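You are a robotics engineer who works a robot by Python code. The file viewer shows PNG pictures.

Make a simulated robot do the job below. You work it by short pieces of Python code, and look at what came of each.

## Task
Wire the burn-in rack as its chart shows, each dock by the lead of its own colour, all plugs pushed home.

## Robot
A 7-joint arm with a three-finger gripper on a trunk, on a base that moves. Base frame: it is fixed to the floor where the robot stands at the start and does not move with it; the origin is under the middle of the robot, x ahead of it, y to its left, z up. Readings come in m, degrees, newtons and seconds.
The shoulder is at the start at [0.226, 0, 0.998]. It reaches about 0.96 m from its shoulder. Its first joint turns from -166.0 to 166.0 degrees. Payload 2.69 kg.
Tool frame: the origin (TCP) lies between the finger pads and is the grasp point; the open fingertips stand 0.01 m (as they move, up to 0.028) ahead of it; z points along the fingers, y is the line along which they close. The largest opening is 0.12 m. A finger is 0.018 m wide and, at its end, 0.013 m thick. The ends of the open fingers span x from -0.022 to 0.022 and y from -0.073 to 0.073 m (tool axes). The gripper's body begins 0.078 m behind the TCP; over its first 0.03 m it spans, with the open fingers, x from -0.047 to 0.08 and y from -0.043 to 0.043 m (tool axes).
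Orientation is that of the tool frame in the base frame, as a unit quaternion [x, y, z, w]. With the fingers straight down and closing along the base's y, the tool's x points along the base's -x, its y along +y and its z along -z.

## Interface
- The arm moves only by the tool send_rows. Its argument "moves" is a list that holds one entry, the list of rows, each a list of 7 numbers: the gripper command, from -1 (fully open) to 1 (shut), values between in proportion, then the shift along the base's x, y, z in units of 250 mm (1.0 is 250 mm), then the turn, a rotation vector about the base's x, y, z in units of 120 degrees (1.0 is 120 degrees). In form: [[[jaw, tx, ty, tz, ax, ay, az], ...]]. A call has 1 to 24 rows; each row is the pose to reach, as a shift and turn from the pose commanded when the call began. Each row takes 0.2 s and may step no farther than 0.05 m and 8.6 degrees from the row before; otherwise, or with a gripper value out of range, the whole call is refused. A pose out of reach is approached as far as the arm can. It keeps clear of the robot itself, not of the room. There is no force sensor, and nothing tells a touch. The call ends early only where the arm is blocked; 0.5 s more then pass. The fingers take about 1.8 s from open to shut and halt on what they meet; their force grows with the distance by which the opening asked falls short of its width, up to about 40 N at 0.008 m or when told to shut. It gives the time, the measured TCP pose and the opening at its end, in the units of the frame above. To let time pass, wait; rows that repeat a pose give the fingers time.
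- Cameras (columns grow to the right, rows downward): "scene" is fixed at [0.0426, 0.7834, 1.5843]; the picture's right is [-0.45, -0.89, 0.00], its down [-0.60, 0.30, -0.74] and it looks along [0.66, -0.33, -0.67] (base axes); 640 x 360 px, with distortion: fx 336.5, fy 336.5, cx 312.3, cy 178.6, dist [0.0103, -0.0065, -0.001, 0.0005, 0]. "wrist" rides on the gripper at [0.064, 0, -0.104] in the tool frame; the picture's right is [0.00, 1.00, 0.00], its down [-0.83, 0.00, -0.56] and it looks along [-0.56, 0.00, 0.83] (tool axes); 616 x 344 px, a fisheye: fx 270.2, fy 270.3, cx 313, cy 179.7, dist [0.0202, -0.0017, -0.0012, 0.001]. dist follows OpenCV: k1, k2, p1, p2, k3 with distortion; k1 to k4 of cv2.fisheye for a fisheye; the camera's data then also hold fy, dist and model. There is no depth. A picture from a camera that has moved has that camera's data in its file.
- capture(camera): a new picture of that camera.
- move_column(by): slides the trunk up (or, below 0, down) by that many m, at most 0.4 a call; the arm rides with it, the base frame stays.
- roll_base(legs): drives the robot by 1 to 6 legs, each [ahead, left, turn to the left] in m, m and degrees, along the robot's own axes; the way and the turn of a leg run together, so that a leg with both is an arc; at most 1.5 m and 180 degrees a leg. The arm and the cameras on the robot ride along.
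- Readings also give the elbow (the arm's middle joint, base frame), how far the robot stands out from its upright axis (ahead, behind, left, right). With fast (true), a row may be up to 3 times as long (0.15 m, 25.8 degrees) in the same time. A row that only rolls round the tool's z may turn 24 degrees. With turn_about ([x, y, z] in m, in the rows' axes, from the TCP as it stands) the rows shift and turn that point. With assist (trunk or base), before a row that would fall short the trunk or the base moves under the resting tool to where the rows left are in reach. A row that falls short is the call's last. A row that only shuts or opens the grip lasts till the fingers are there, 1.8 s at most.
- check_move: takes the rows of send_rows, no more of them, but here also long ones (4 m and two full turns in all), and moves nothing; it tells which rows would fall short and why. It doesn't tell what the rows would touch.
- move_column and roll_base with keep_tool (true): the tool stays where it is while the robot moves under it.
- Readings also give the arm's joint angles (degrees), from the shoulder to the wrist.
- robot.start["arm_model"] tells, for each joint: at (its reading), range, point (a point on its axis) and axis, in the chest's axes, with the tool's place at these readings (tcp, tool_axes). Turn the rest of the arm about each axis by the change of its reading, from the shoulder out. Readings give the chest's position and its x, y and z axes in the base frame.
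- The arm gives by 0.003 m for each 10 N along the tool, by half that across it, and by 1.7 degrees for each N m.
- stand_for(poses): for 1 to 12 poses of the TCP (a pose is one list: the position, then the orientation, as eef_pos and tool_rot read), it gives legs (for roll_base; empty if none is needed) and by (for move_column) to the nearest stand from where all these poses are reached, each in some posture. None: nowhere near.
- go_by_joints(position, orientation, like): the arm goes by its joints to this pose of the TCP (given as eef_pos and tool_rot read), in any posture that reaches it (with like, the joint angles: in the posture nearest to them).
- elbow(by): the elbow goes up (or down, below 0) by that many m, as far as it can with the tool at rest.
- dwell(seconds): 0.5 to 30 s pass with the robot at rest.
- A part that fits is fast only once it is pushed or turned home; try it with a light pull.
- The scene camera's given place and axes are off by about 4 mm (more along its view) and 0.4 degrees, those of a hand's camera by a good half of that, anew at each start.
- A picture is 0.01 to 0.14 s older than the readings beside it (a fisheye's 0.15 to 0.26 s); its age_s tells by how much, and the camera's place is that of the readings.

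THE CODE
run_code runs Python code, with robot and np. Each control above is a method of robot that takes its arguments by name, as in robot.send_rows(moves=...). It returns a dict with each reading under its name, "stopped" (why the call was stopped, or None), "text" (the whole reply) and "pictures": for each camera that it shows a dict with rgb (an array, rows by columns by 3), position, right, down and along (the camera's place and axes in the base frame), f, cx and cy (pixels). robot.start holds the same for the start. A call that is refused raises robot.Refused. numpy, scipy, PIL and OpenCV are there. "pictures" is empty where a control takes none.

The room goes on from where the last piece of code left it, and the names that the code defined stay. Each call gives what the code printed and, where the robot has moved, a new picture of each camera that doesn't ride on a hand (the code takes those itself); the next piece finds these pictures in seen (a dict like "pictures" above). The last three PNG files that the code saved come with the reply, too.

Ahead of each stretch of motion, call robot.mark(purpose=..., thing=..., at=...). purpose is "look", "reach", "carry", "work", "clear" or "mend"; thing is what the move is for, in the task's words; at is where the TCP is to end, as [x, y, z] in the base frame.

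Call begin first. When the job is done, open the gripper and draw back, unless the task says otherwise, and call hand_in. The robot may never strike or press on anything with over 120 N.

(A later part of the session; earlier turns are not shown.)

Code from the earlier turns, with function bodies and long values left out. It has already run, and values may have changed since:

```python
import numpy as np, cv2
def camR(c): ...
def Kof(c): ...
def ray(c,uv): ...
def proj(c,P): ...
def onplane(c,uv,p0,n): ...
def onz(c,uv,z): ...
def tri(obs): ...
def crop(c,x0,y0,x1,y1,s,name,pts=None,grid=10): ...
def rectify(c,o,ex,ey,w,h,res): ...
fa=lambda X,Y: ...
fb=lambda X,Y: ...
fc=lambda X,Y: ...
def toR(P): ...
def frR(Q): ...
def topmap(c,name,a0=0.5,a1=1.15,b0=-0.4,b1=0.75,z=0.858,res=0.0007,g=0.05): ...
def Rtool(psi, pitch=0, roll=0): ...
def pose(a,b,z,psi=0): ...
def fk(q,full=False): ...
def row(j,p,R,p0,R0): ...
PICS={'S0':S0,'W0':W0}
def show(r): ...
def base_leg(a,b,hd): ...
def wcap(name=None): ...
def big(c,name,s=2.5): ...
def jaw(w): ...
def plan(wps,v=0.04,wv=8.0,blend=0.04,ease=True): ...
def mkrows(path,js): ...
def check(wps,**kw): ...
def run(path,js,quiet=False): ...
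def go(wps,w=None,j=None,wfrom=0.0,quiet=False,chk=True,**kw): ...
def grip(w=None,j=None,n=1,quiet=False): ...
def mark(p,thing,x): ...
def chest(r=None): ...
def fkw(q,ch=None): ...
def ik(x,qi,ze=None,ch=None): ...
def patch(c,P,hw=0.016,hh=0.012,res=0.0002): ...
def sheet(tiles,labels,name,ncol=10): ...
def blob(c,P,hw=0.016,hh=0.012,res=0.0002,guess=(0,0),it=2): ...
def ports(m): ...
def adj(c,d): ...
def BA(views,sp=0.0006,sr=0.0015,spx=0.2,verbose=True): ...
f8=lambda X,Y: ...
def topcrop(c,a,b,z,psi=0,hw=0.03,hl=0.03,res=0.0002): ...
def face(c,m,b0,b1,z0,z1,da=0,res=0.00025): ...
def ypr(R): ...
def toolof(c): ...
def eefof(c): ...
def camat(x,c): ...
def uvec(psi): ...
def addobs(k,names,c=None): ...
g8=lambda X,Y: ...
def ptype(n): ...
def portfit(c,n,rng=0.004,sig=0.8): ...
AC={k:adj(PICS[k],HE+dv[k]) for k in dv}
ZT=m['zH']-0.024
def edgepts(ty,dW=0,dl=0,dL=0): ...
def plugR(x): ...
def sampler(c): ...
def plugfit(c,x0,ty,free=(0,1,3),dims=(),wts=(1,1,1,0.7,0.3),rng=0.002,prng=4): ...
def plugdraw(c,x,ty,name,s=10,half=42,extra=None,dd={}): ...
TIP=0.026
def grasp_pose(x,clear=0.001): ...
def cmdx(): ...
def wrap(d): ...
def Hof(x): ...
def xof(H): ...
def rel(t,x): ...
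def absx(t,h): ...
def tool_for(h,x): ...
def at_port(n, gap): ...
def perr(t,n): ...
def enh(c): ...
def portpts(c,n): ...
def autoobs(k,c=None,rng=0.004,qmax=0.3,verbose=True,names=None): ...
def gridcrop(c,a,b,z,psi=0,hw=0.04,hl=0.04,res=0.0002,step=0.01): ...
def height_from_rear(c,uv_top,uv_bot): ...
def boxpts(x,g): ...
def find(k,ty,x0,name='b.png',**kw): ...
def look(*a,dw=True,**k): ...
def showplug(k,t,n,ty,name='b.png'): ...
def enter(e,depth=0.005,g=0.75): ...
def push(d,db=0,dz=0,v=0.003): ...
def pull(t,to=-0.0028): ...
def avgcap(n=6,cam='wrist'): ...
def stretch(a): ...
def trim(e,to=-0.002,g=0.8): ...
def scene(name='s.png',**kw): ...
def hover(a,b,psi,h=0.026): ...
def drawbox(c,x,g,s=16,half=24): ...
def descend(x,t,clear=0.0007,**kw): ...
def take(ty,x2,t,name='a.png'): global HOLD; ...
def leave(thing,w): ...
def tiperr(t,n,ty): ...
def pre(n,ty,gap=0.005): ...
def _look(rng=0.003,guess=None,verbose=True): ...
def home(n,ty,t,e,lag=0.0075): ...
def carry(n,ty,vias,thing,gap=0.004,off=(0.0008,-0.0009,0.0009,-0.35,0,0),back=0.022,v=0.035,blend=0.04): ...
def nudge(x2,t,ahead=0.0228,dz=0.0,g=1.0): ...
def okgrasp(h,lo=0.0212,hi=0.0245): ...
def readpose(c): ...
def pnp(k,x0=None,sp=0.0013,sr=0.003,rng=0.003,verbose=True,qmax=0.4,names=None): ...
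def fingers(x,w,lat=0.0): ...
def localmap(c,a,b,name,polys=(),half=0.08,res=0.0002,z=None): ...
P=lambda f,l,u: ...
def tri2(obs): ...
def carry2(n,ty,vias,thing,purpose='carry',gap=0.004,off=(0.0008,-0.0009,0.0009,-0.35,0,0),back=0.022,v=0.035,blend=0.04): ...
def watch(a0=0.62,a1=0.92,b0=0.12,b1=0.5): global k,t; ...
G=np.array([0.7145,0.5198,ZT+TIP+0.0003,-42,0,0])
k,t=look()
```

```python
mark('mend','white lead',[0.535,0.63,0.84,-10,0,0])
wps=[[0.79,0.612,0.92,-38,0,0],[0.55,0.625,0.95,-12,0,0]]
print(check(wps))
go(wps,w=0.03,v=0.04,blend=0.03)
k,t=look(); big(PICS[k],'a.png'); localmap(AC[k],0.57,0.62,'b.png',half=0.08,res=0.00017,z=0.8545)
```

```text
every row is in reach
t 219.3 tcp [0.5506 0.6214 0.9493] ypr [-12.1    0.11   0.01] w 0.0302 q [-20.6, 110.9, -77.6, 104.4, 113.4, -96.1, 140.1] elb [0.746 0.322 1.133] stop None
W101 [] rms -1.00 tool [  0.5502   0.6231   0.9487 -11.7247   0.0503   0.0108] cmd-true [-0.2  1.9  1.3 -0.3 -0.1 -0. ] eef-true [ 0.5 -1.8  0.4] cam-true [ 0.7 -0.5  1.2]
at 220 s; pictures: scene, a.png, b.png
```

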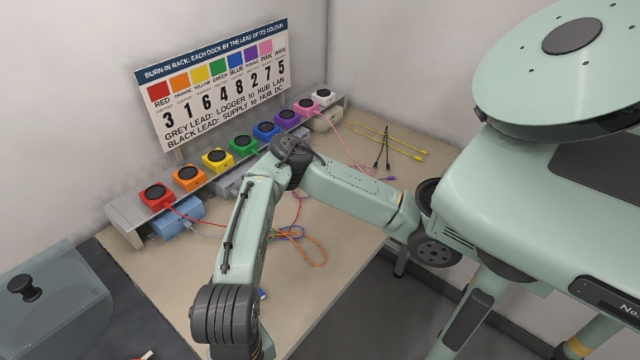

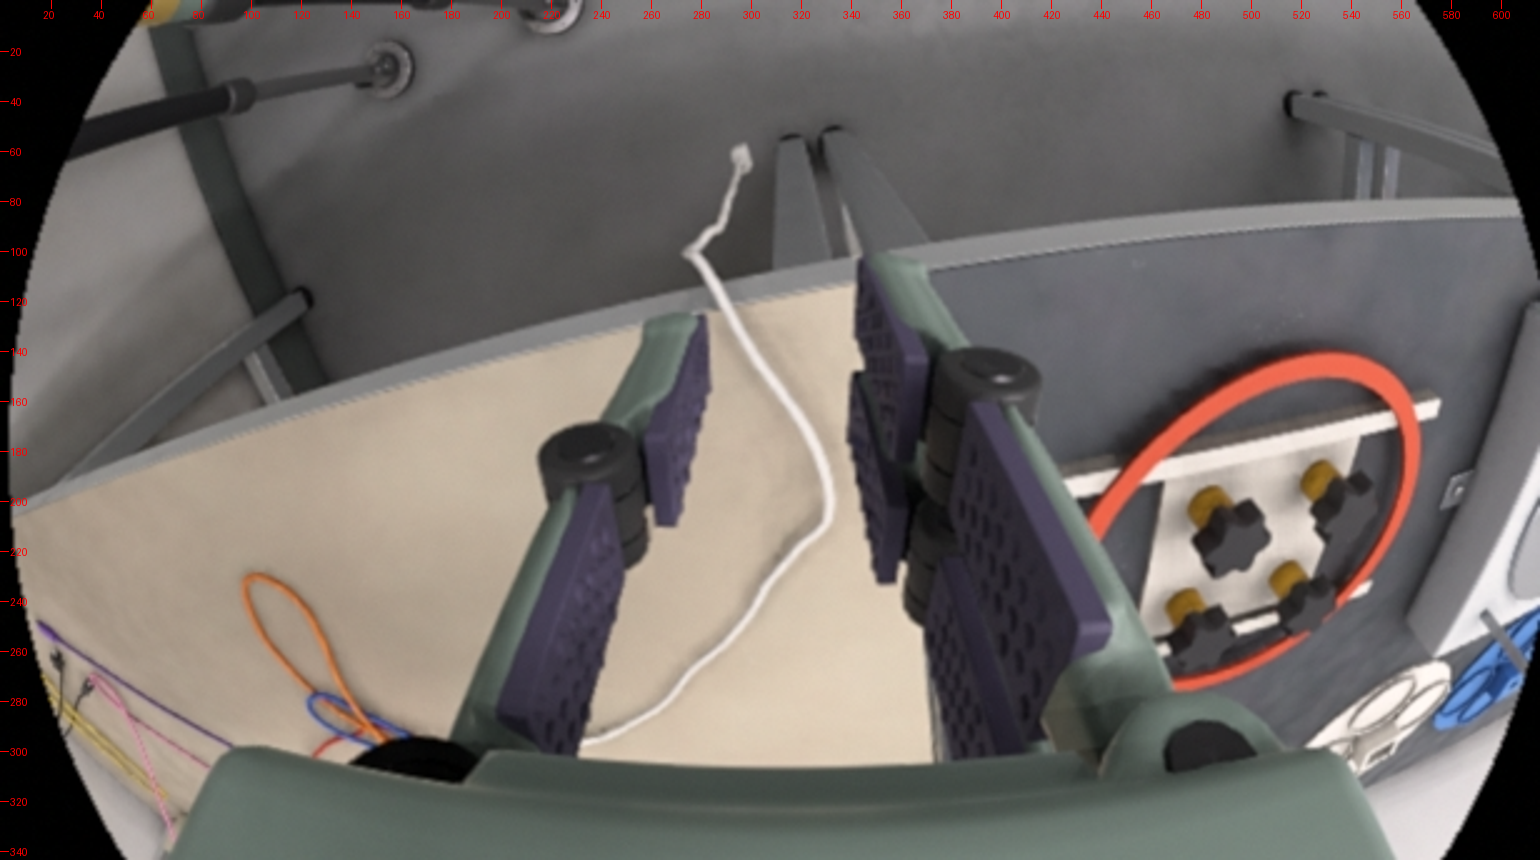

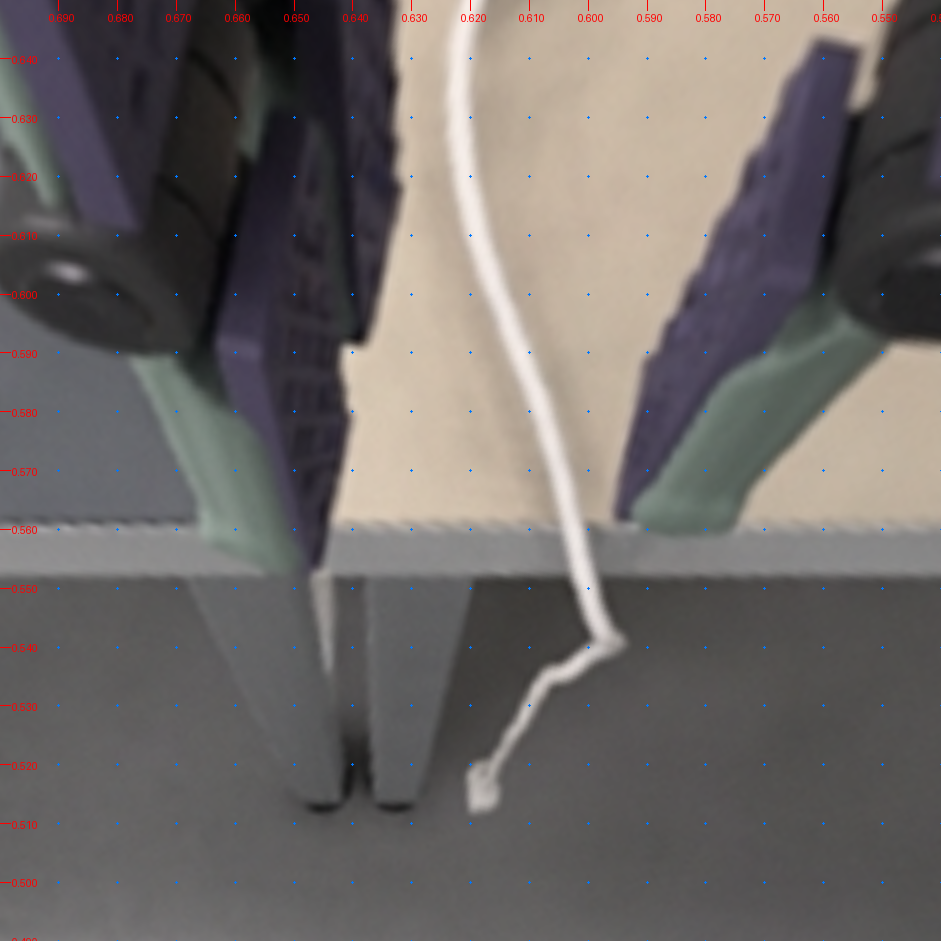

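```python
kA=k
G=np.array([0.592,0.612,ZT+TIP+0.022,18,0,0])
go([G],w=0.018,v=0.03)
k,t=look(); big(PICS[k],'a.png')
def ridge(c,a,b0,b1,z,col=None):
    bs=np.arange(b0,b1,0.0001); P=np.array([frR([a,b,z]) for b in bs]); uv=np.array(proj(c,P)).reshape(-1,2)
    from scipy.ndimage import map_coordinates
    v=np.array([map_coordinates(c['rgb'][:,:,ch].astype(float),[uv[:,1],uv[:,0]],order=1) for ch in range(3)])
    s=v[2]; thr=(s.max()+np.median(s))/2; m=s>thr; i=np.argmax(s); lo=i; hi=i
    while lo>0 and m[lo-1]: lo-=1
    while hi<len(s)-1 and m[hi+1]: hi+=1
    return (bs[lo]+bs[hi])/2, bs[hi]-bs[lo]
for a in (0.563,0.575,0.585,0.595,0.605,0.62,0.635):
    b=np.interp(a,[0.56,0.58,0.6,0.62,0.64],[0.603,0.608,0.615,0.621,0.622])
    print(a,[ (z,np.round(ridge(AC[kA],a,b-0.007,b+0.007,z),4).tolist(),np.round(ridge(AC[k],a,b-0.007,b+0.007,z),4).tolist()) for z in (0.854,0.862)])
```

```text
t 221.1 tcp [0.5927 0.6115 0.9003] ypr [17.99  0.25 -0.03] w 0.0181 q [-15.9, 102.8, -78.8, 107.6, 105.9, -96.4, 107.2] elb [0.773 0.301 1.081] stop None
W102 ['h1'] rms 0.00 tool [ 0.5922  0.6132  0.8991 18.2665 -0.1324  0.1473] cmd-true [-0.2 -1.2  1.2 -0.3  0.1 -0.1] eef-true [ 0.2 -1.7  1.3] cam-true [ 0.9 -1.3  0.8]
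0.563 [(0.854, [0.6032, 0.0029], [0.6028, 0.0026]), (0.862, [0.6052, 0.0029], [0.6028, 0.0026])]
0.575 [(0.854, [0.6062, 0.0032], [0.6075, 0.0031]), (0.862, [0.6084, 0.003], [0.608, 0.0024])]
0.585 [(0.854, [0.6095, 0.0034], [0.6126, 0.0045]), (0.862, [0.6121, 0.0035], [0.6139, 0.0018])]
0.595 [(0.854, [0.6133, 0.0036], [0.6185, 0.0027]), (0.862, [0.6159, 0.0032], [0.6188, 0.0027])]
0.605 [(0.854, [0.617, 0.0038], [0.6209, 0.0018]), (0.862, [0.6194, 0.0036], [0.6205, 0.0016])]
0.62 [(0.854, [0.6209, 0.0036], [0.6266, 0.0026]), (0.862, [0.6222, 0.0034], [0.6254, 0.0027])]
0.635 [(0.854, [0.6221, 0.0034], [0.6271, 0.0033]), (0.862, [0.6225, 0.0033], [0.6247, 0.0032])]
at 222 s; pictures: scene, a.png
```

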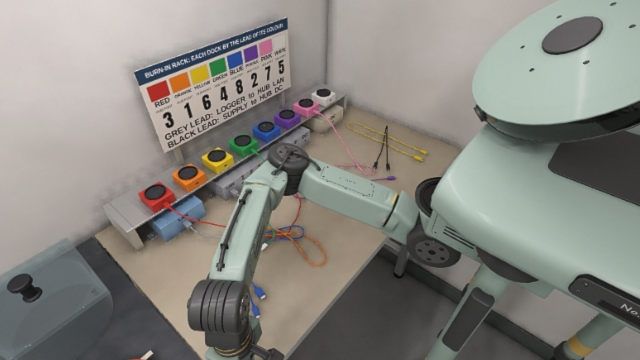

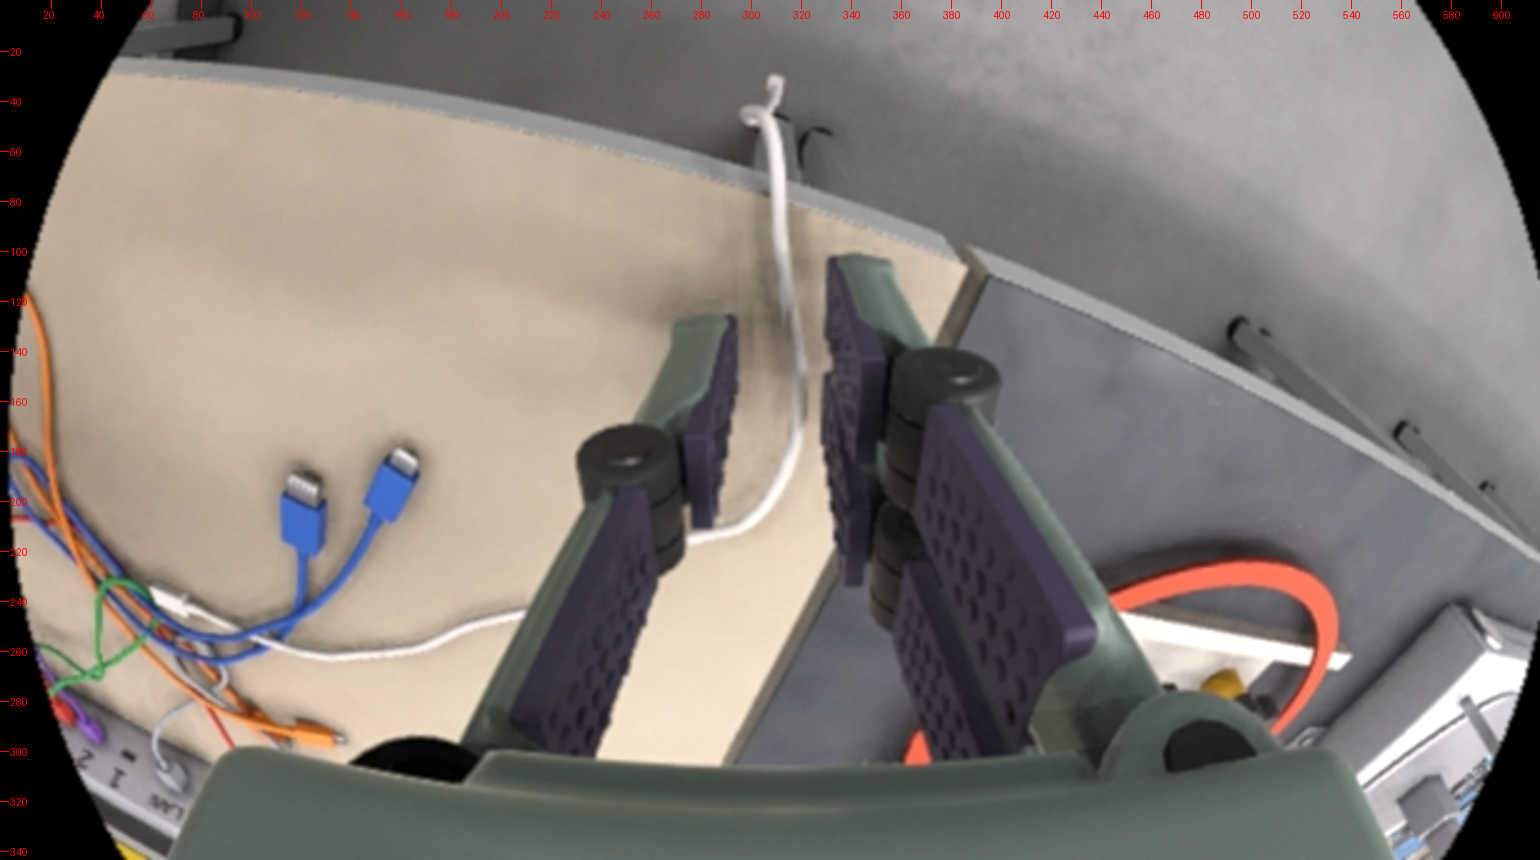

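```python
S=scene('s.png',a0=0.56,a1=1.08,b0=-0.40,b1=0.15,res=0.0005,g=0.05)
best=[(kk,np.round(toolof(AC[kk]),3).tolist()) for kk in AC if kk.startswith('W') and toolof(AC[kk])[1]<0.1]; print(best)
```

```text
[('W0', [0.479, 0.065, 1.147, -22.977, 0.067, 0.053]), ('W6', [0.971, 0.053, 0.9, 0.711, 0.146, -0.182]), ('W7', [0.973, 0.055, 0.9, 0.622, 0.452, 0.193]), ('W8', [0.972, 0.06, 0.9, 1.17, 0.472, 0.144]), ('W9', [0.971, 0.059, 0.9, 1.182, 0.466, 0.145]), ('W10', [0.971, 0.059, 0.9, 1.179, 0.457, 0.142]), ('W11', [0.972, 0.055, 0.899, 1.114, 0.47, 0.153]), ('W12', [0.975, 0.057, 0.899, 1.206, 0.316, 0.147]), ('W13', [0.977, 0.056, 0.899, 1.178, 0.213, 0.135]), ('W14', [0.981, 0.057, 0.899, 1.042, 0.005, -0.034]), ('W15', [0.982, 0.057, 0.9, 1.158, -0.371, 0.045]), ('W16', [0.982, 0.057, 0.899, 1.241, 0.563, 0.109]), ('W17', [0.834, -0.091, 0.908, -92.826, 0.226, 0.303]), ('W18', [0.841, -0.088, 0.881, -94.195, 0.169, 0.279]), ('W19', [0.841, -0.088, 0.878, -94.327, 0.037, 0.125]), ('W25', [0.805, -0.039, 0.905, -91.534, -0.116, 0.105]), ('W26', [0.812, -0.026, 0.883, -96.685, 0.212, -0.136]), ('W27', [0.812, -0.026, 0.883, -96.687, 0.207, -0.136]), ('W36', [0.996, -0.108, 0.972, -0.356, 0.264, -0.041]), ('W37', [1.002, -0.108, 0.971, -0.293, 0.119, -0.031]), ('W38', [1.003, -0.109, 0.971, -0.184, -0.719, 0.148]), ('W39', [1.004, -0.108, 0.972, -0.419, -0.329, -0.051]), ('W40', [1.008, -0.108, 0.973, -0.184, -0.258, 0.128]), ('W41', [1.009, -0.108, 0.973, -0.097, -1.037, 0.286]), ('W42', [1.008, -0.108, 0.972, -0.272, 0.339, 0.036]), ('W66', [0.655, -0.032, 0.902, -139.496, -0.044, 0.155]), ('W67', [0.657, -0.033, 0.879, -137.279, 0.074, 0.172]), ('W68', [0.657, -0.033, 0.879, -137.28, 0.073, 0.17])]
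at 222 s; pictures: s.png
```

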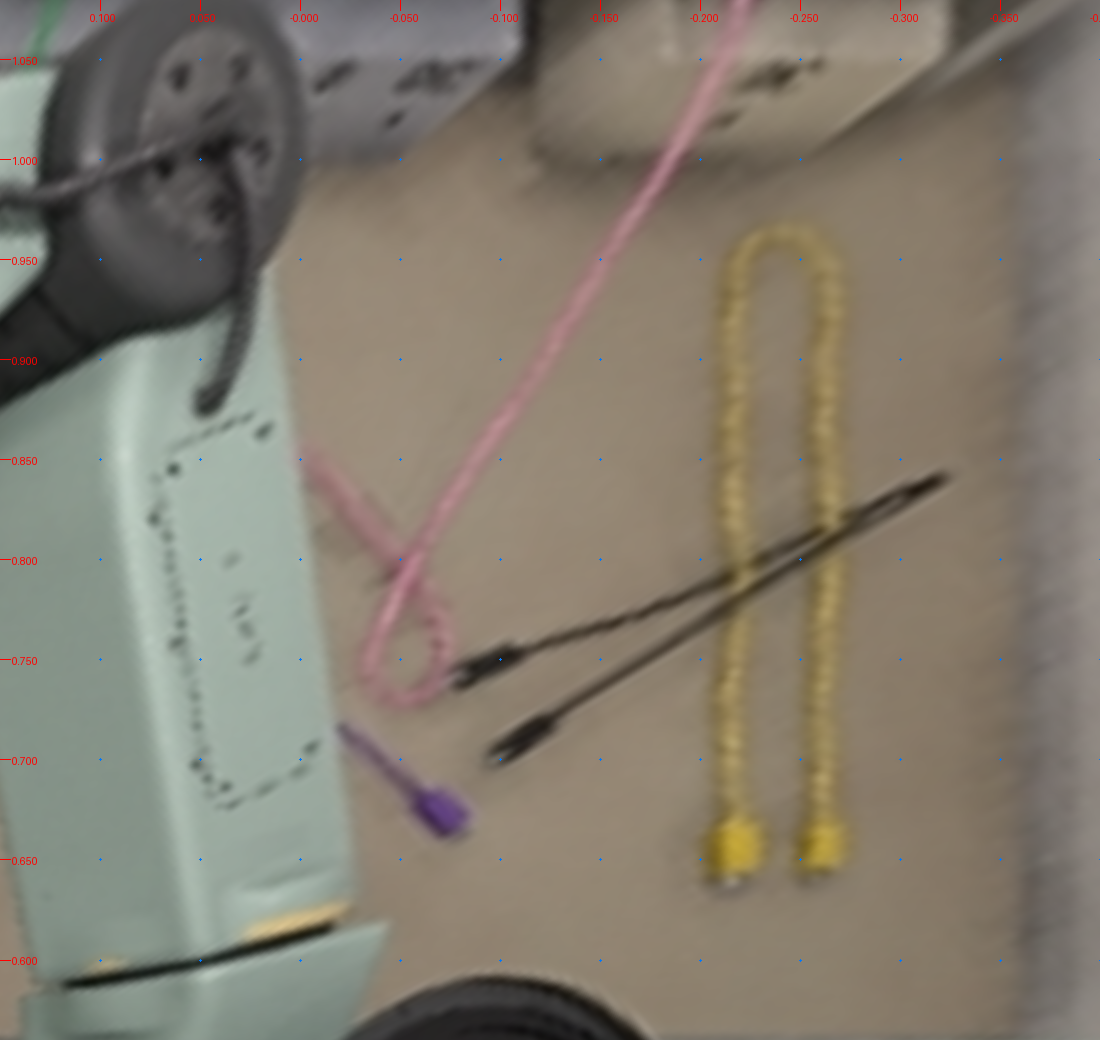

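```python
G=np.array([0.599,0.6175,ZT+TIP+0.0016,17,0,0])
go([G],v=0.014)
grip(w=0.0004)
k,t=look(dw=False); big(PICS[k],'c.png')
print(check([[0.76,0.60,ZT+TIP+0.006,-15,0,0],[0.945,0.585,ZT+TIP+0.006,-50,0,0]],v=0.03))
mark('mend','white lead',[0.945,0.585,ZT+TIP,-50,0,0])
go([[0.64,0.612,ZT+TIP+0.005,12,0,0],[0.82,0.597,ZT+TIP+0.005,-22,0,0]],v=0.025)
k,t=look(); big(PICS[k],'a.png')
S=scene('s.png',a0=0.5,a1=1.0,b0=0.2,b1=0.7,res=0.00045,g=0.05)
```

```text
t 222.6 tcp [0.5974 0.6164 0.8802] ypr [17.01  0.11  0.04] w 0.0181 q [-16.0, 101.9, -81.4, 107.2, 104.0, -94.5, 107.2] elb [0.773 0.3   1.081] stop None
t 223.6 tcp [0.5973 0.6164 0.8802] ypr [17.01  0.11  0.04] w 0.0007 q [-16.0, 101.9, -81.4, 107.2, 104.0, -94.5, 107.2] elb [0.773 0.3   1.081] stop None
W103 ['h1'] rms 0.01 tool [ 0.5981  0.6189  0.8782 17.5026  0.0436  0.1869] cmd-true [ 0.9 -1.4  1.7 -0.5 -0.  -0.2] eef-true [-0.8 -2.5  2. ] cam-true [ 1.4 -1.4  0.1]
every row is in reach
t 226.2 tcp [0.8186 0.5963 0.8833] ypr [-21.74  -0.11  -0.  ] w 0.0007 q [-5.3, 102.0, -85.1, 85.3, 101.5, -95.9, 113.0] elb [0.79  0.237 1.075] stop None
W104 ['hDC'] rms 0.00 tool [  0.8176   0.5981   0.8836 -21.5159   0.1593   0.0785] cmd-true [ 2.4 -1.1 -0.3 -0.5 -0.2 -0.1] eef-true [ 0.6 -1.5  1.4] cam-true [ 0.5 -0.9  0.5]
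at 227 s; pictures: scene, c.png, a.png, s.png
```

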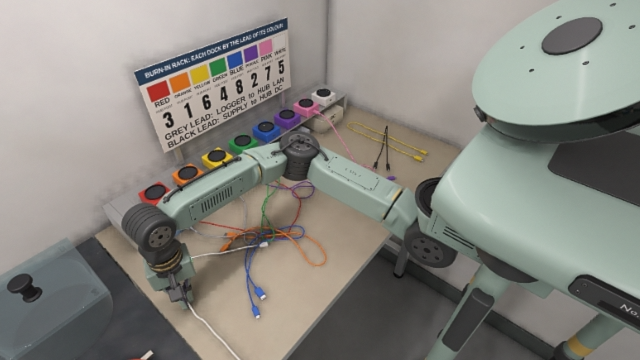

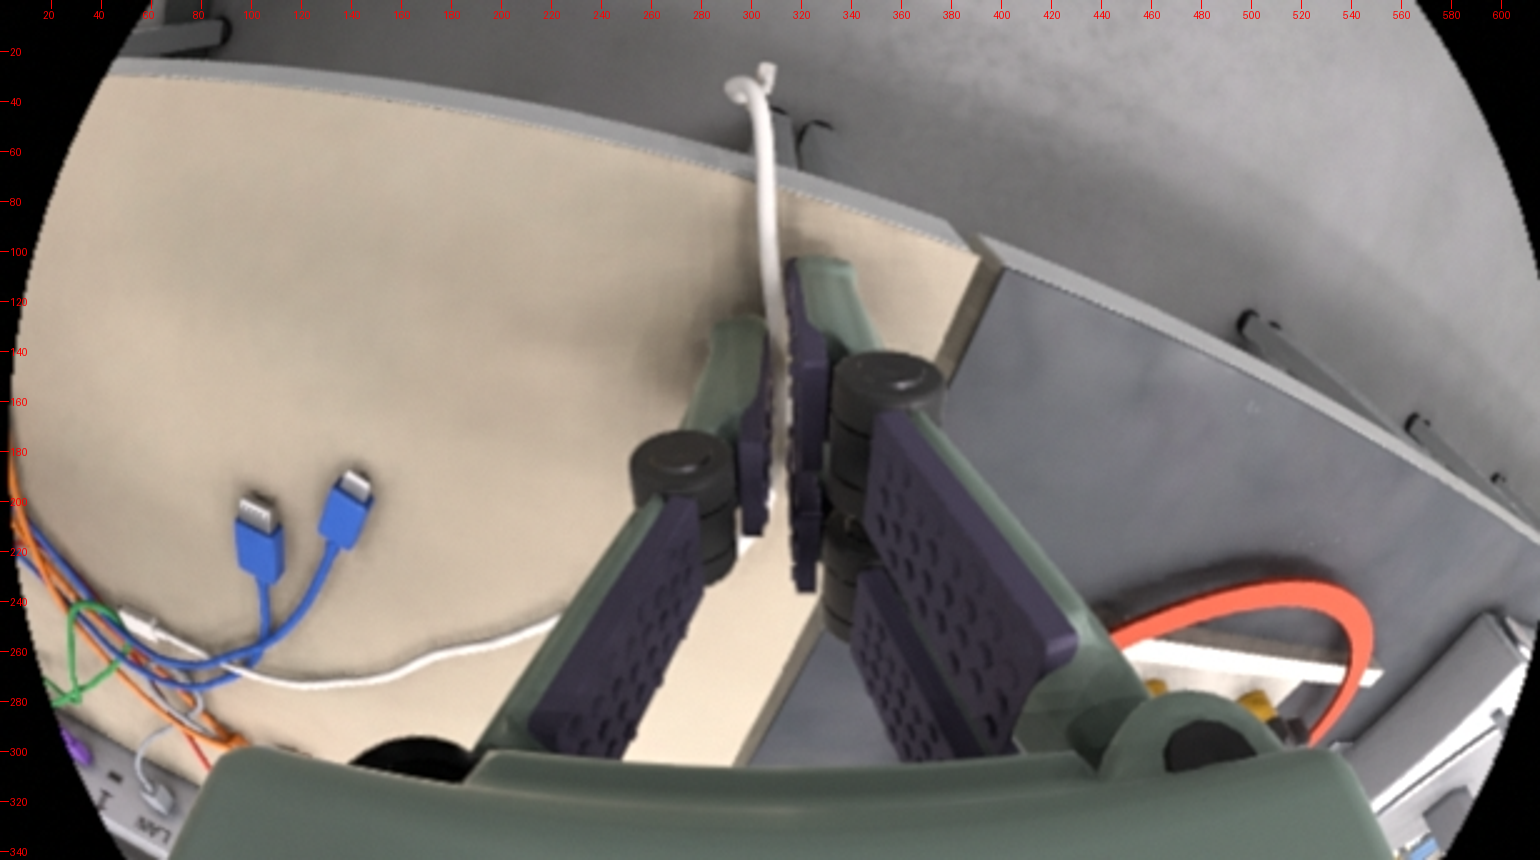

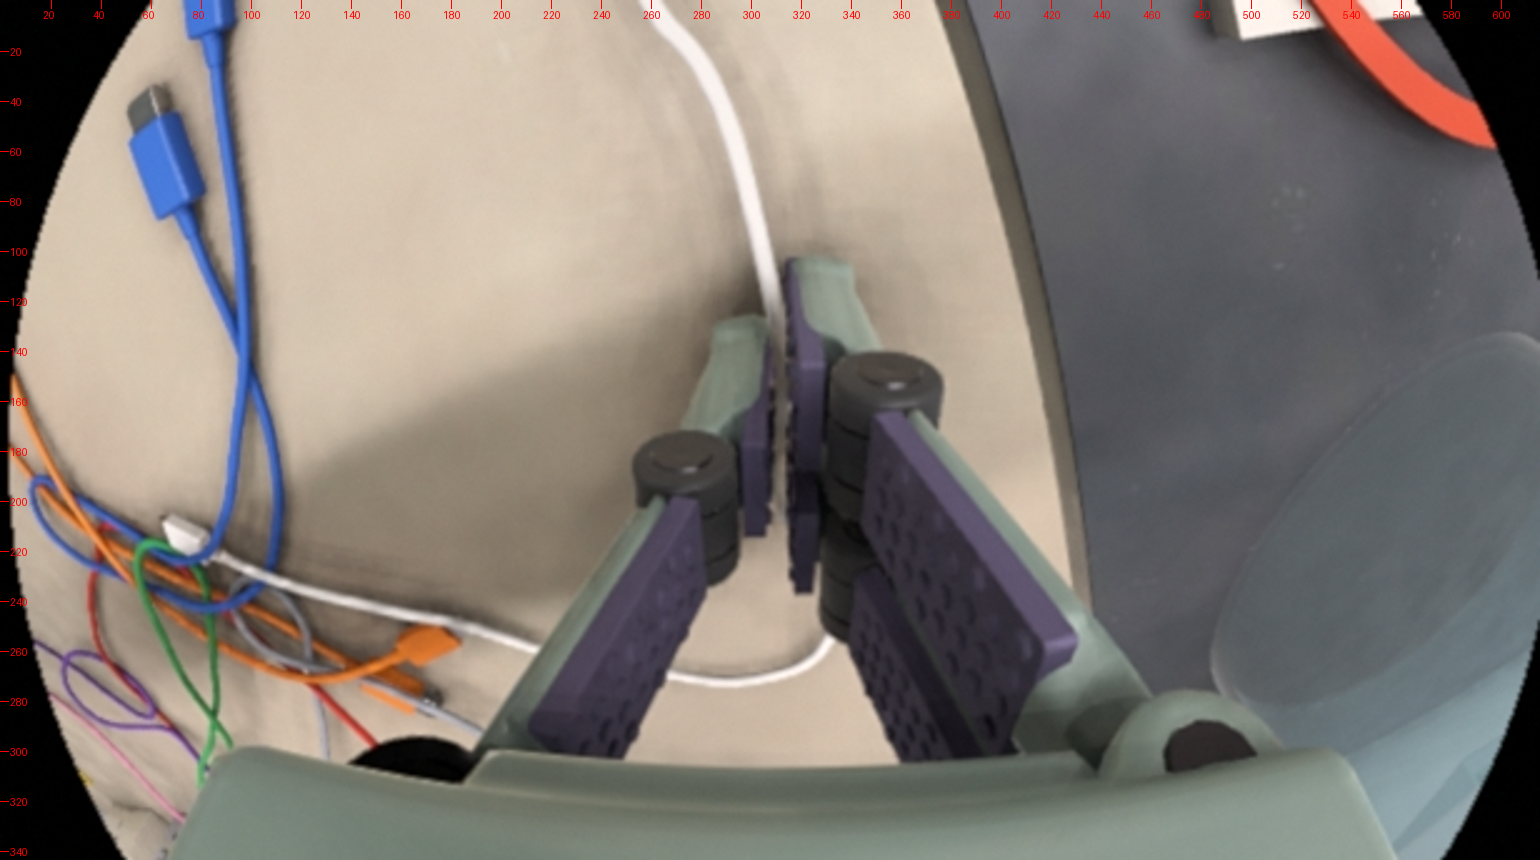

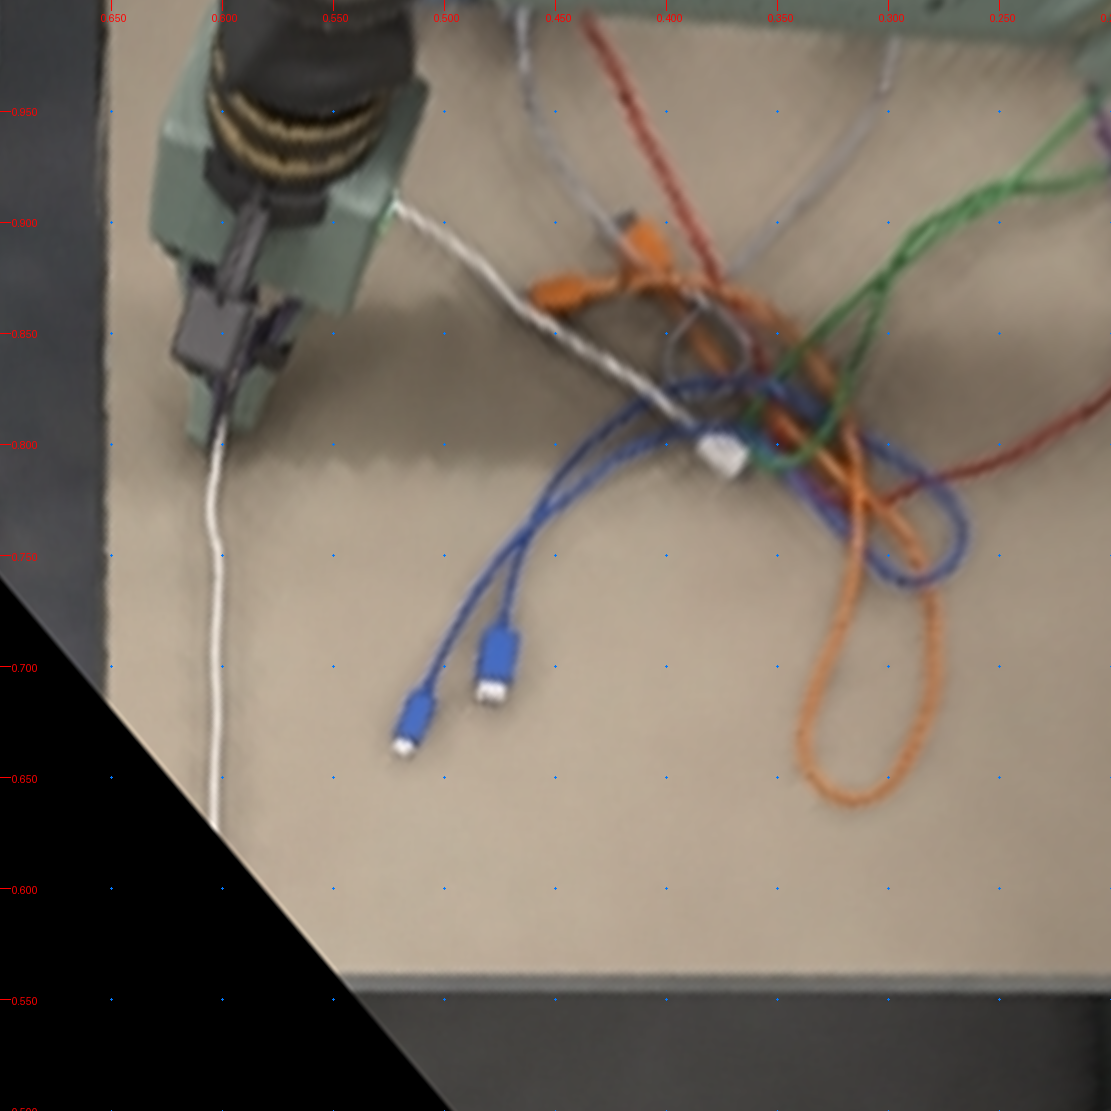

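```python
for P1 in ([0.73,0.73,1.11,60,0,0],[0.73,0.72,1.09,60,0,0],[0.73,0.74,1.07,60,0,0]):
    print(check([[0.80,0.62,0.99,10,0,0],P1,[0.85,0.62,1.06,20,0,0],[0.93,0.60,0.885,-20,0,0]],v=0.03))
```

```text
every row is in reach
every row is in reach
every row is in reach
at 227 s; pictures: scene
```

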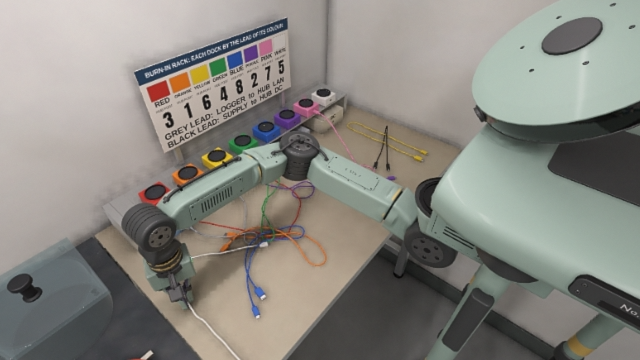

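```python
mark('work','white lead',[0.73,0.73,1.11,50,0,0])
go([[0.80,0.62,0.99,10,0,0],[0.73,0.73,1.11,50,0,0]],v=0.028)
k,t=look(); big(PICS[k],'a.png')
S=scene('s.png',a0=0.5,a1=1.0,b0=0.2,b1=0.7,res=0.00045,g=0.05)
```

```text
t 229.6 tcp [0.7309 0.7317 1.1093] ypr [49.84  0.09  0.07] w 0.0007 q [-47.5, 120.7, -93.4, 27.2, 108.1, -115.5, 27.5] elb [0.631 0.425 1.182] stop None
W105 [] rms -1.00 tool [ 0.7306  0.7324  1.1074 50.2388  0.1511  0.2289] cmd-true [-0.6 -2.4  2.6 -0.2 -0.2 -0.2] eef-true [ 0.4 -0.8  1.8] cam-true [ 0.8 -1.6 -0.1]
at 230 s; pictures: scene, a.png, s.png
```

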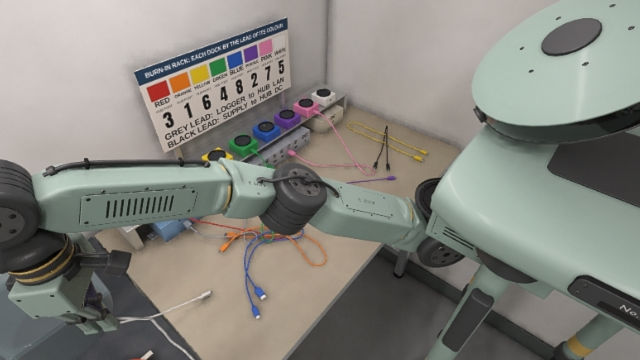

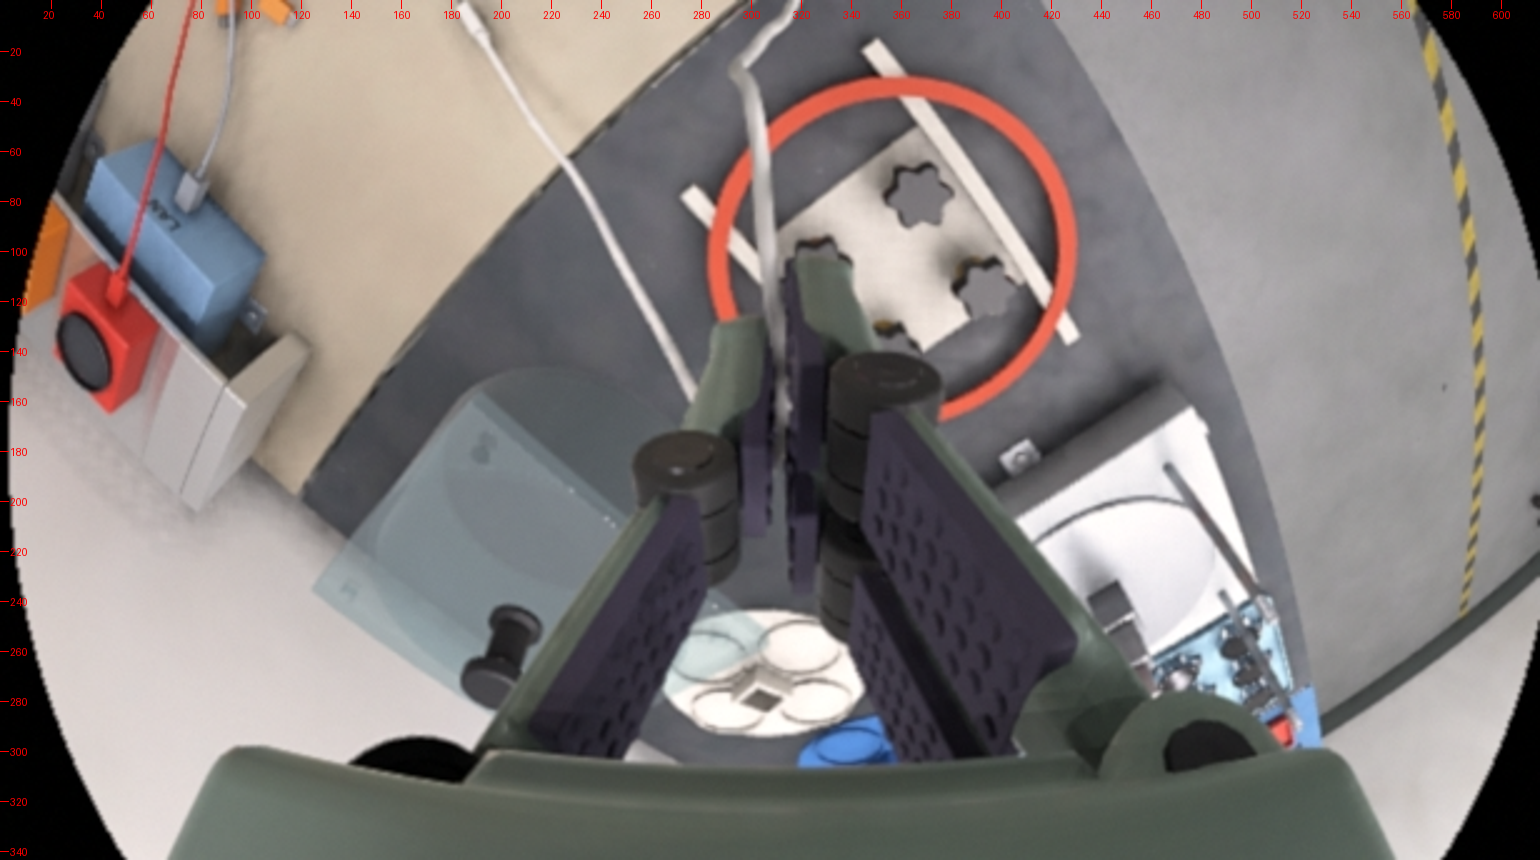

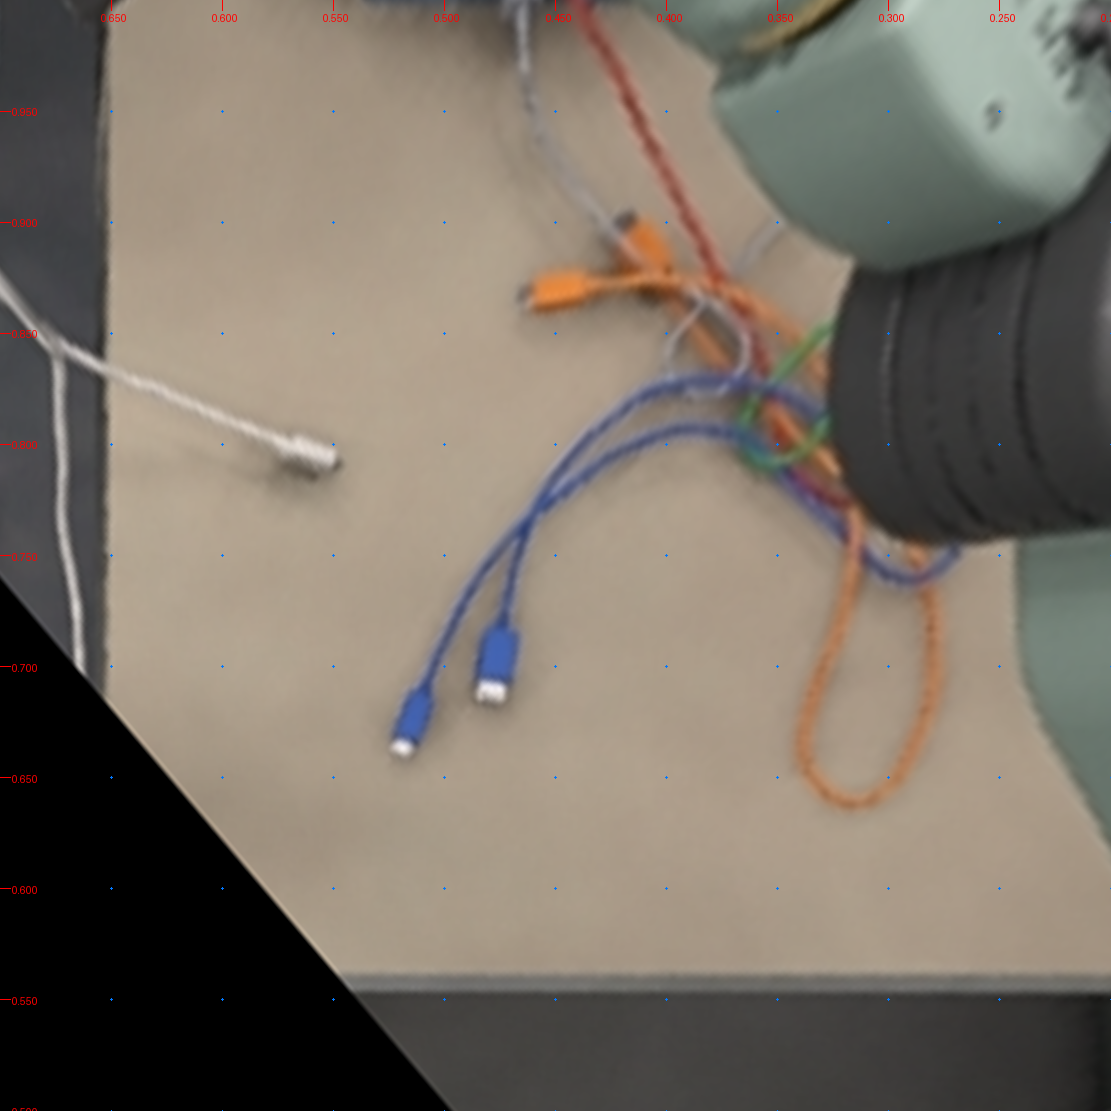

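```python
wps=[[0.86,0.61,1.09,0,0,0],[0.925,0.585,1.0,-35,0,0]]
print(check(wps+[[0.945,0.58,0.885,-58,0,0]],v=0.028))
mark('carry','white lead',[0.945,0.58,0.885,-58,0,0])
go(wps,v=0.028)
k,t=look(); big(PICS[k],'a.png')
S=scene('s.png',a0=0.5,a1=1.0,b0=0.2,b1=0.7,res=0.00045,g=0.05)
```

```text
every row is in reach
t 233.1 tcp [0.9259 0.5863 0.9998] ypr [-34.82   0.     0.  ] w 0.0007 q [-13.1, 116.3, -96.6, 52.1, 114.8, -100.9, 100.4] elb [0.753 0.279 1.149] stop None
W106 ['h1', 'h6', 'h8'] rms 0.05 tool [  0.927    0.5858   0.9999 -34.4168   0.1985   0.2724] cmd-true [-2.  -0.8  0.1 -0.6 -0.2 -0.3] eef-true [ 0.1 -1.3  0.6] cam-true [-0.7 -1.2  0.3]
at 234 s; pictures: scene, a.png, s.png
```

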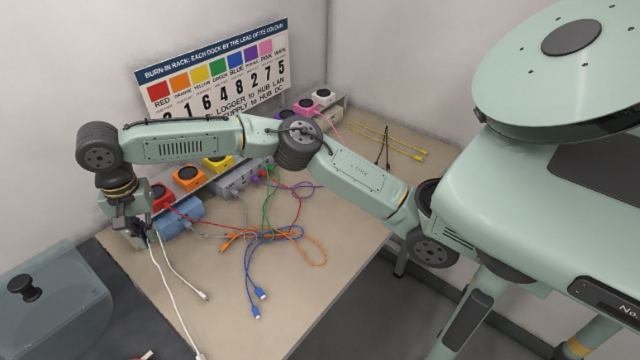

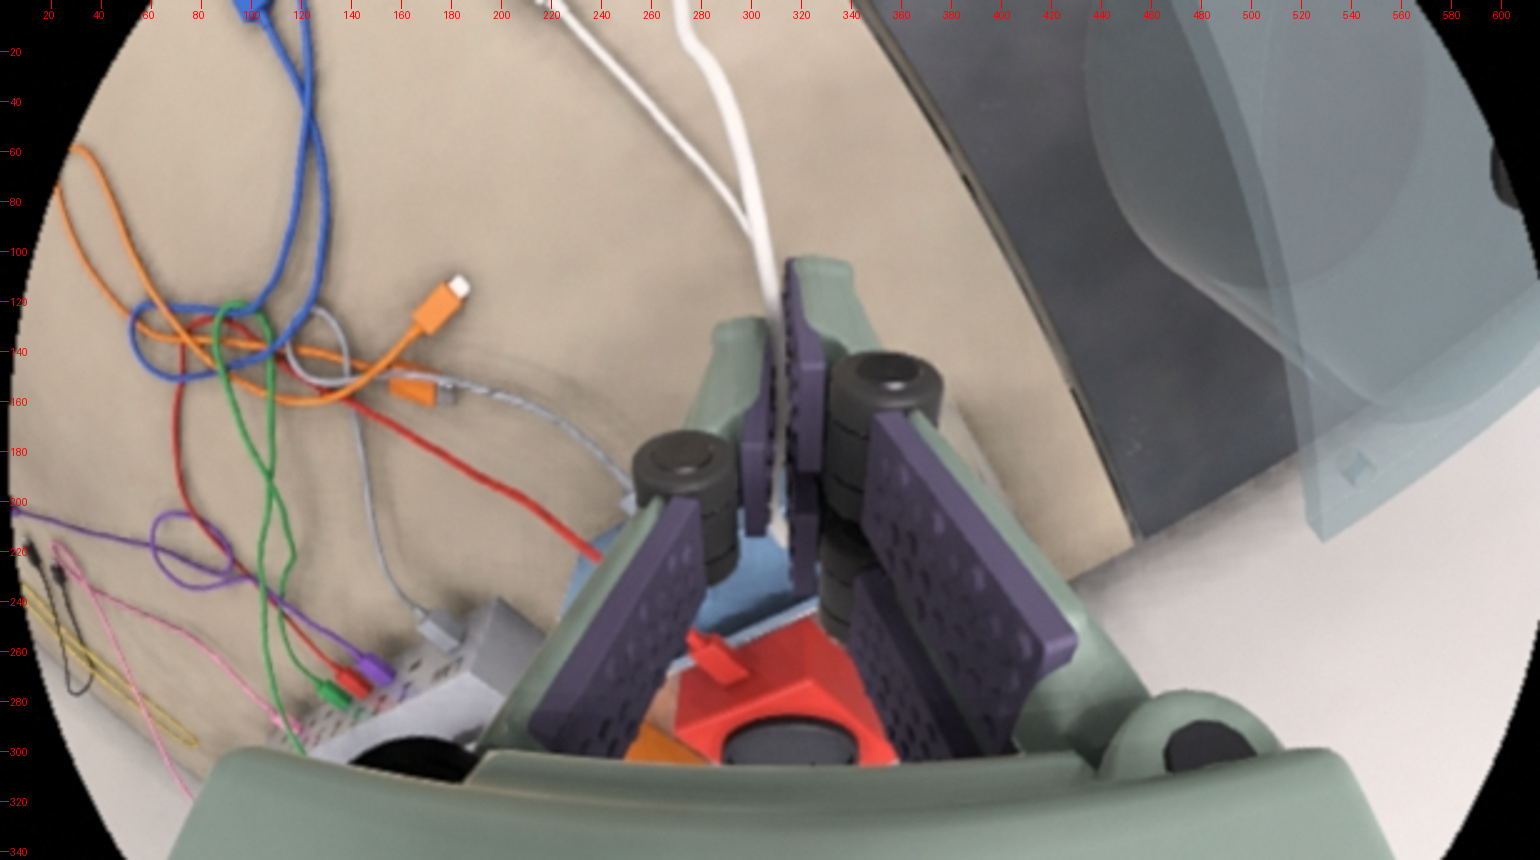

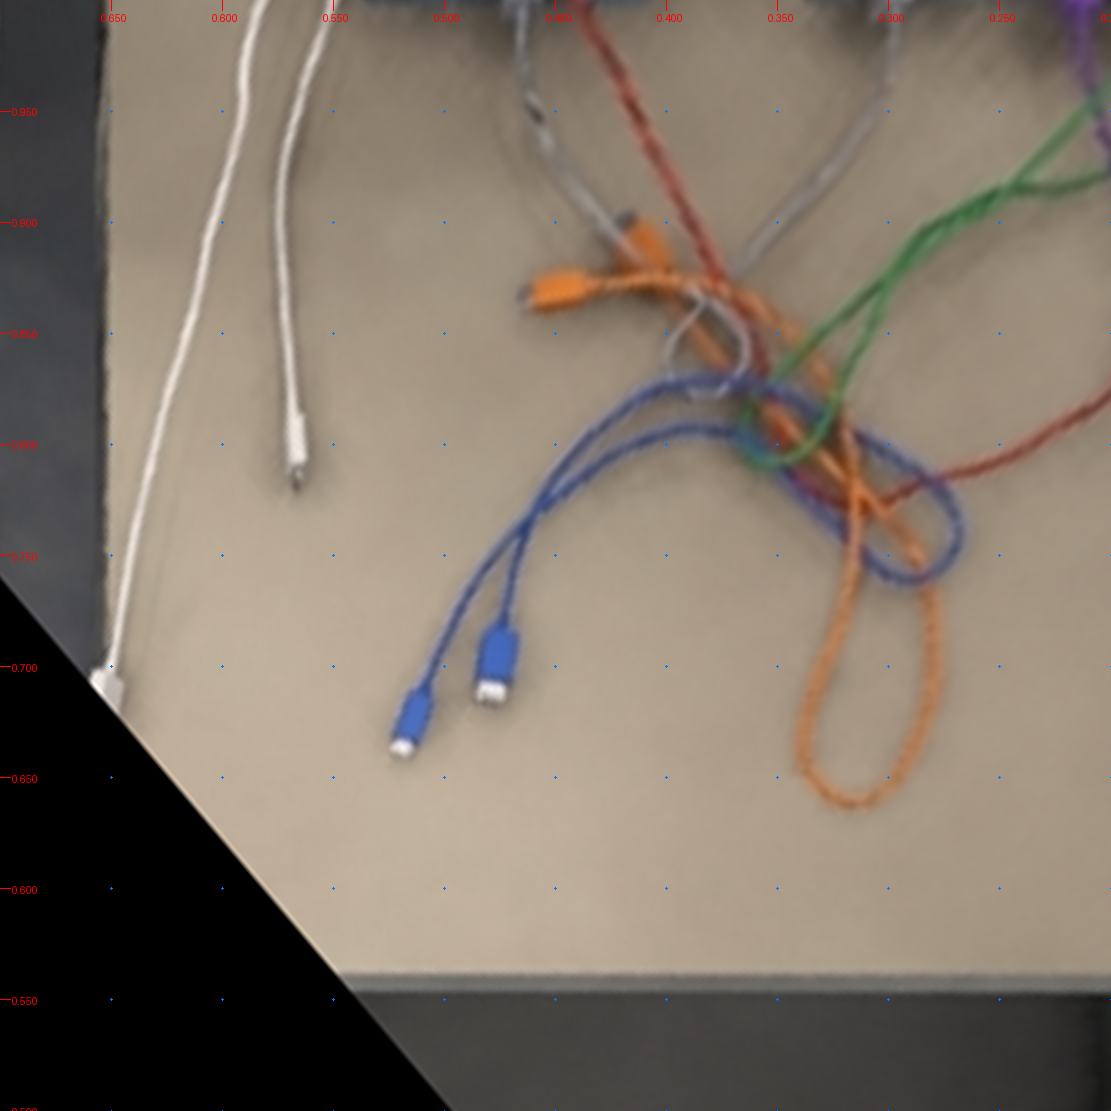

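```python
go([[0.945,0.565,0.97,-50,0,0],[0.947,0.575,0.888,-62,0,0]],v=0.025,blend=0.02)
k,t=look(); big(PICS[k],'a.png')
S=scene('s.png',a0=0.55,a1=1.05,b0=0.25,b1=0.75,res=0.00045,g=0.05)
```

```text
t 235.3 tcp [0.9469 0.5735 0.8876] ypr [-61.88  -0.22  -0.29] w 0.0007 q [-8.6, 110.1, -102.6, 61.2, 113.5, -89.5, 128.8] elb [0.777 0.256 1.113] stop None
W107 [] rms -1.00 tool [  0.9461   0.574    0.8863 -61.5554   0.3702  -0.1108] cmd-true [ 0.9  1.   1.7 -0.4 -0.4  0.1] eef-true [ 0.6 -0.7  1.5] cam-true [ 0.6 -1.6  0.2]
at 236 s; pictures: scene, a.png, s.png
```

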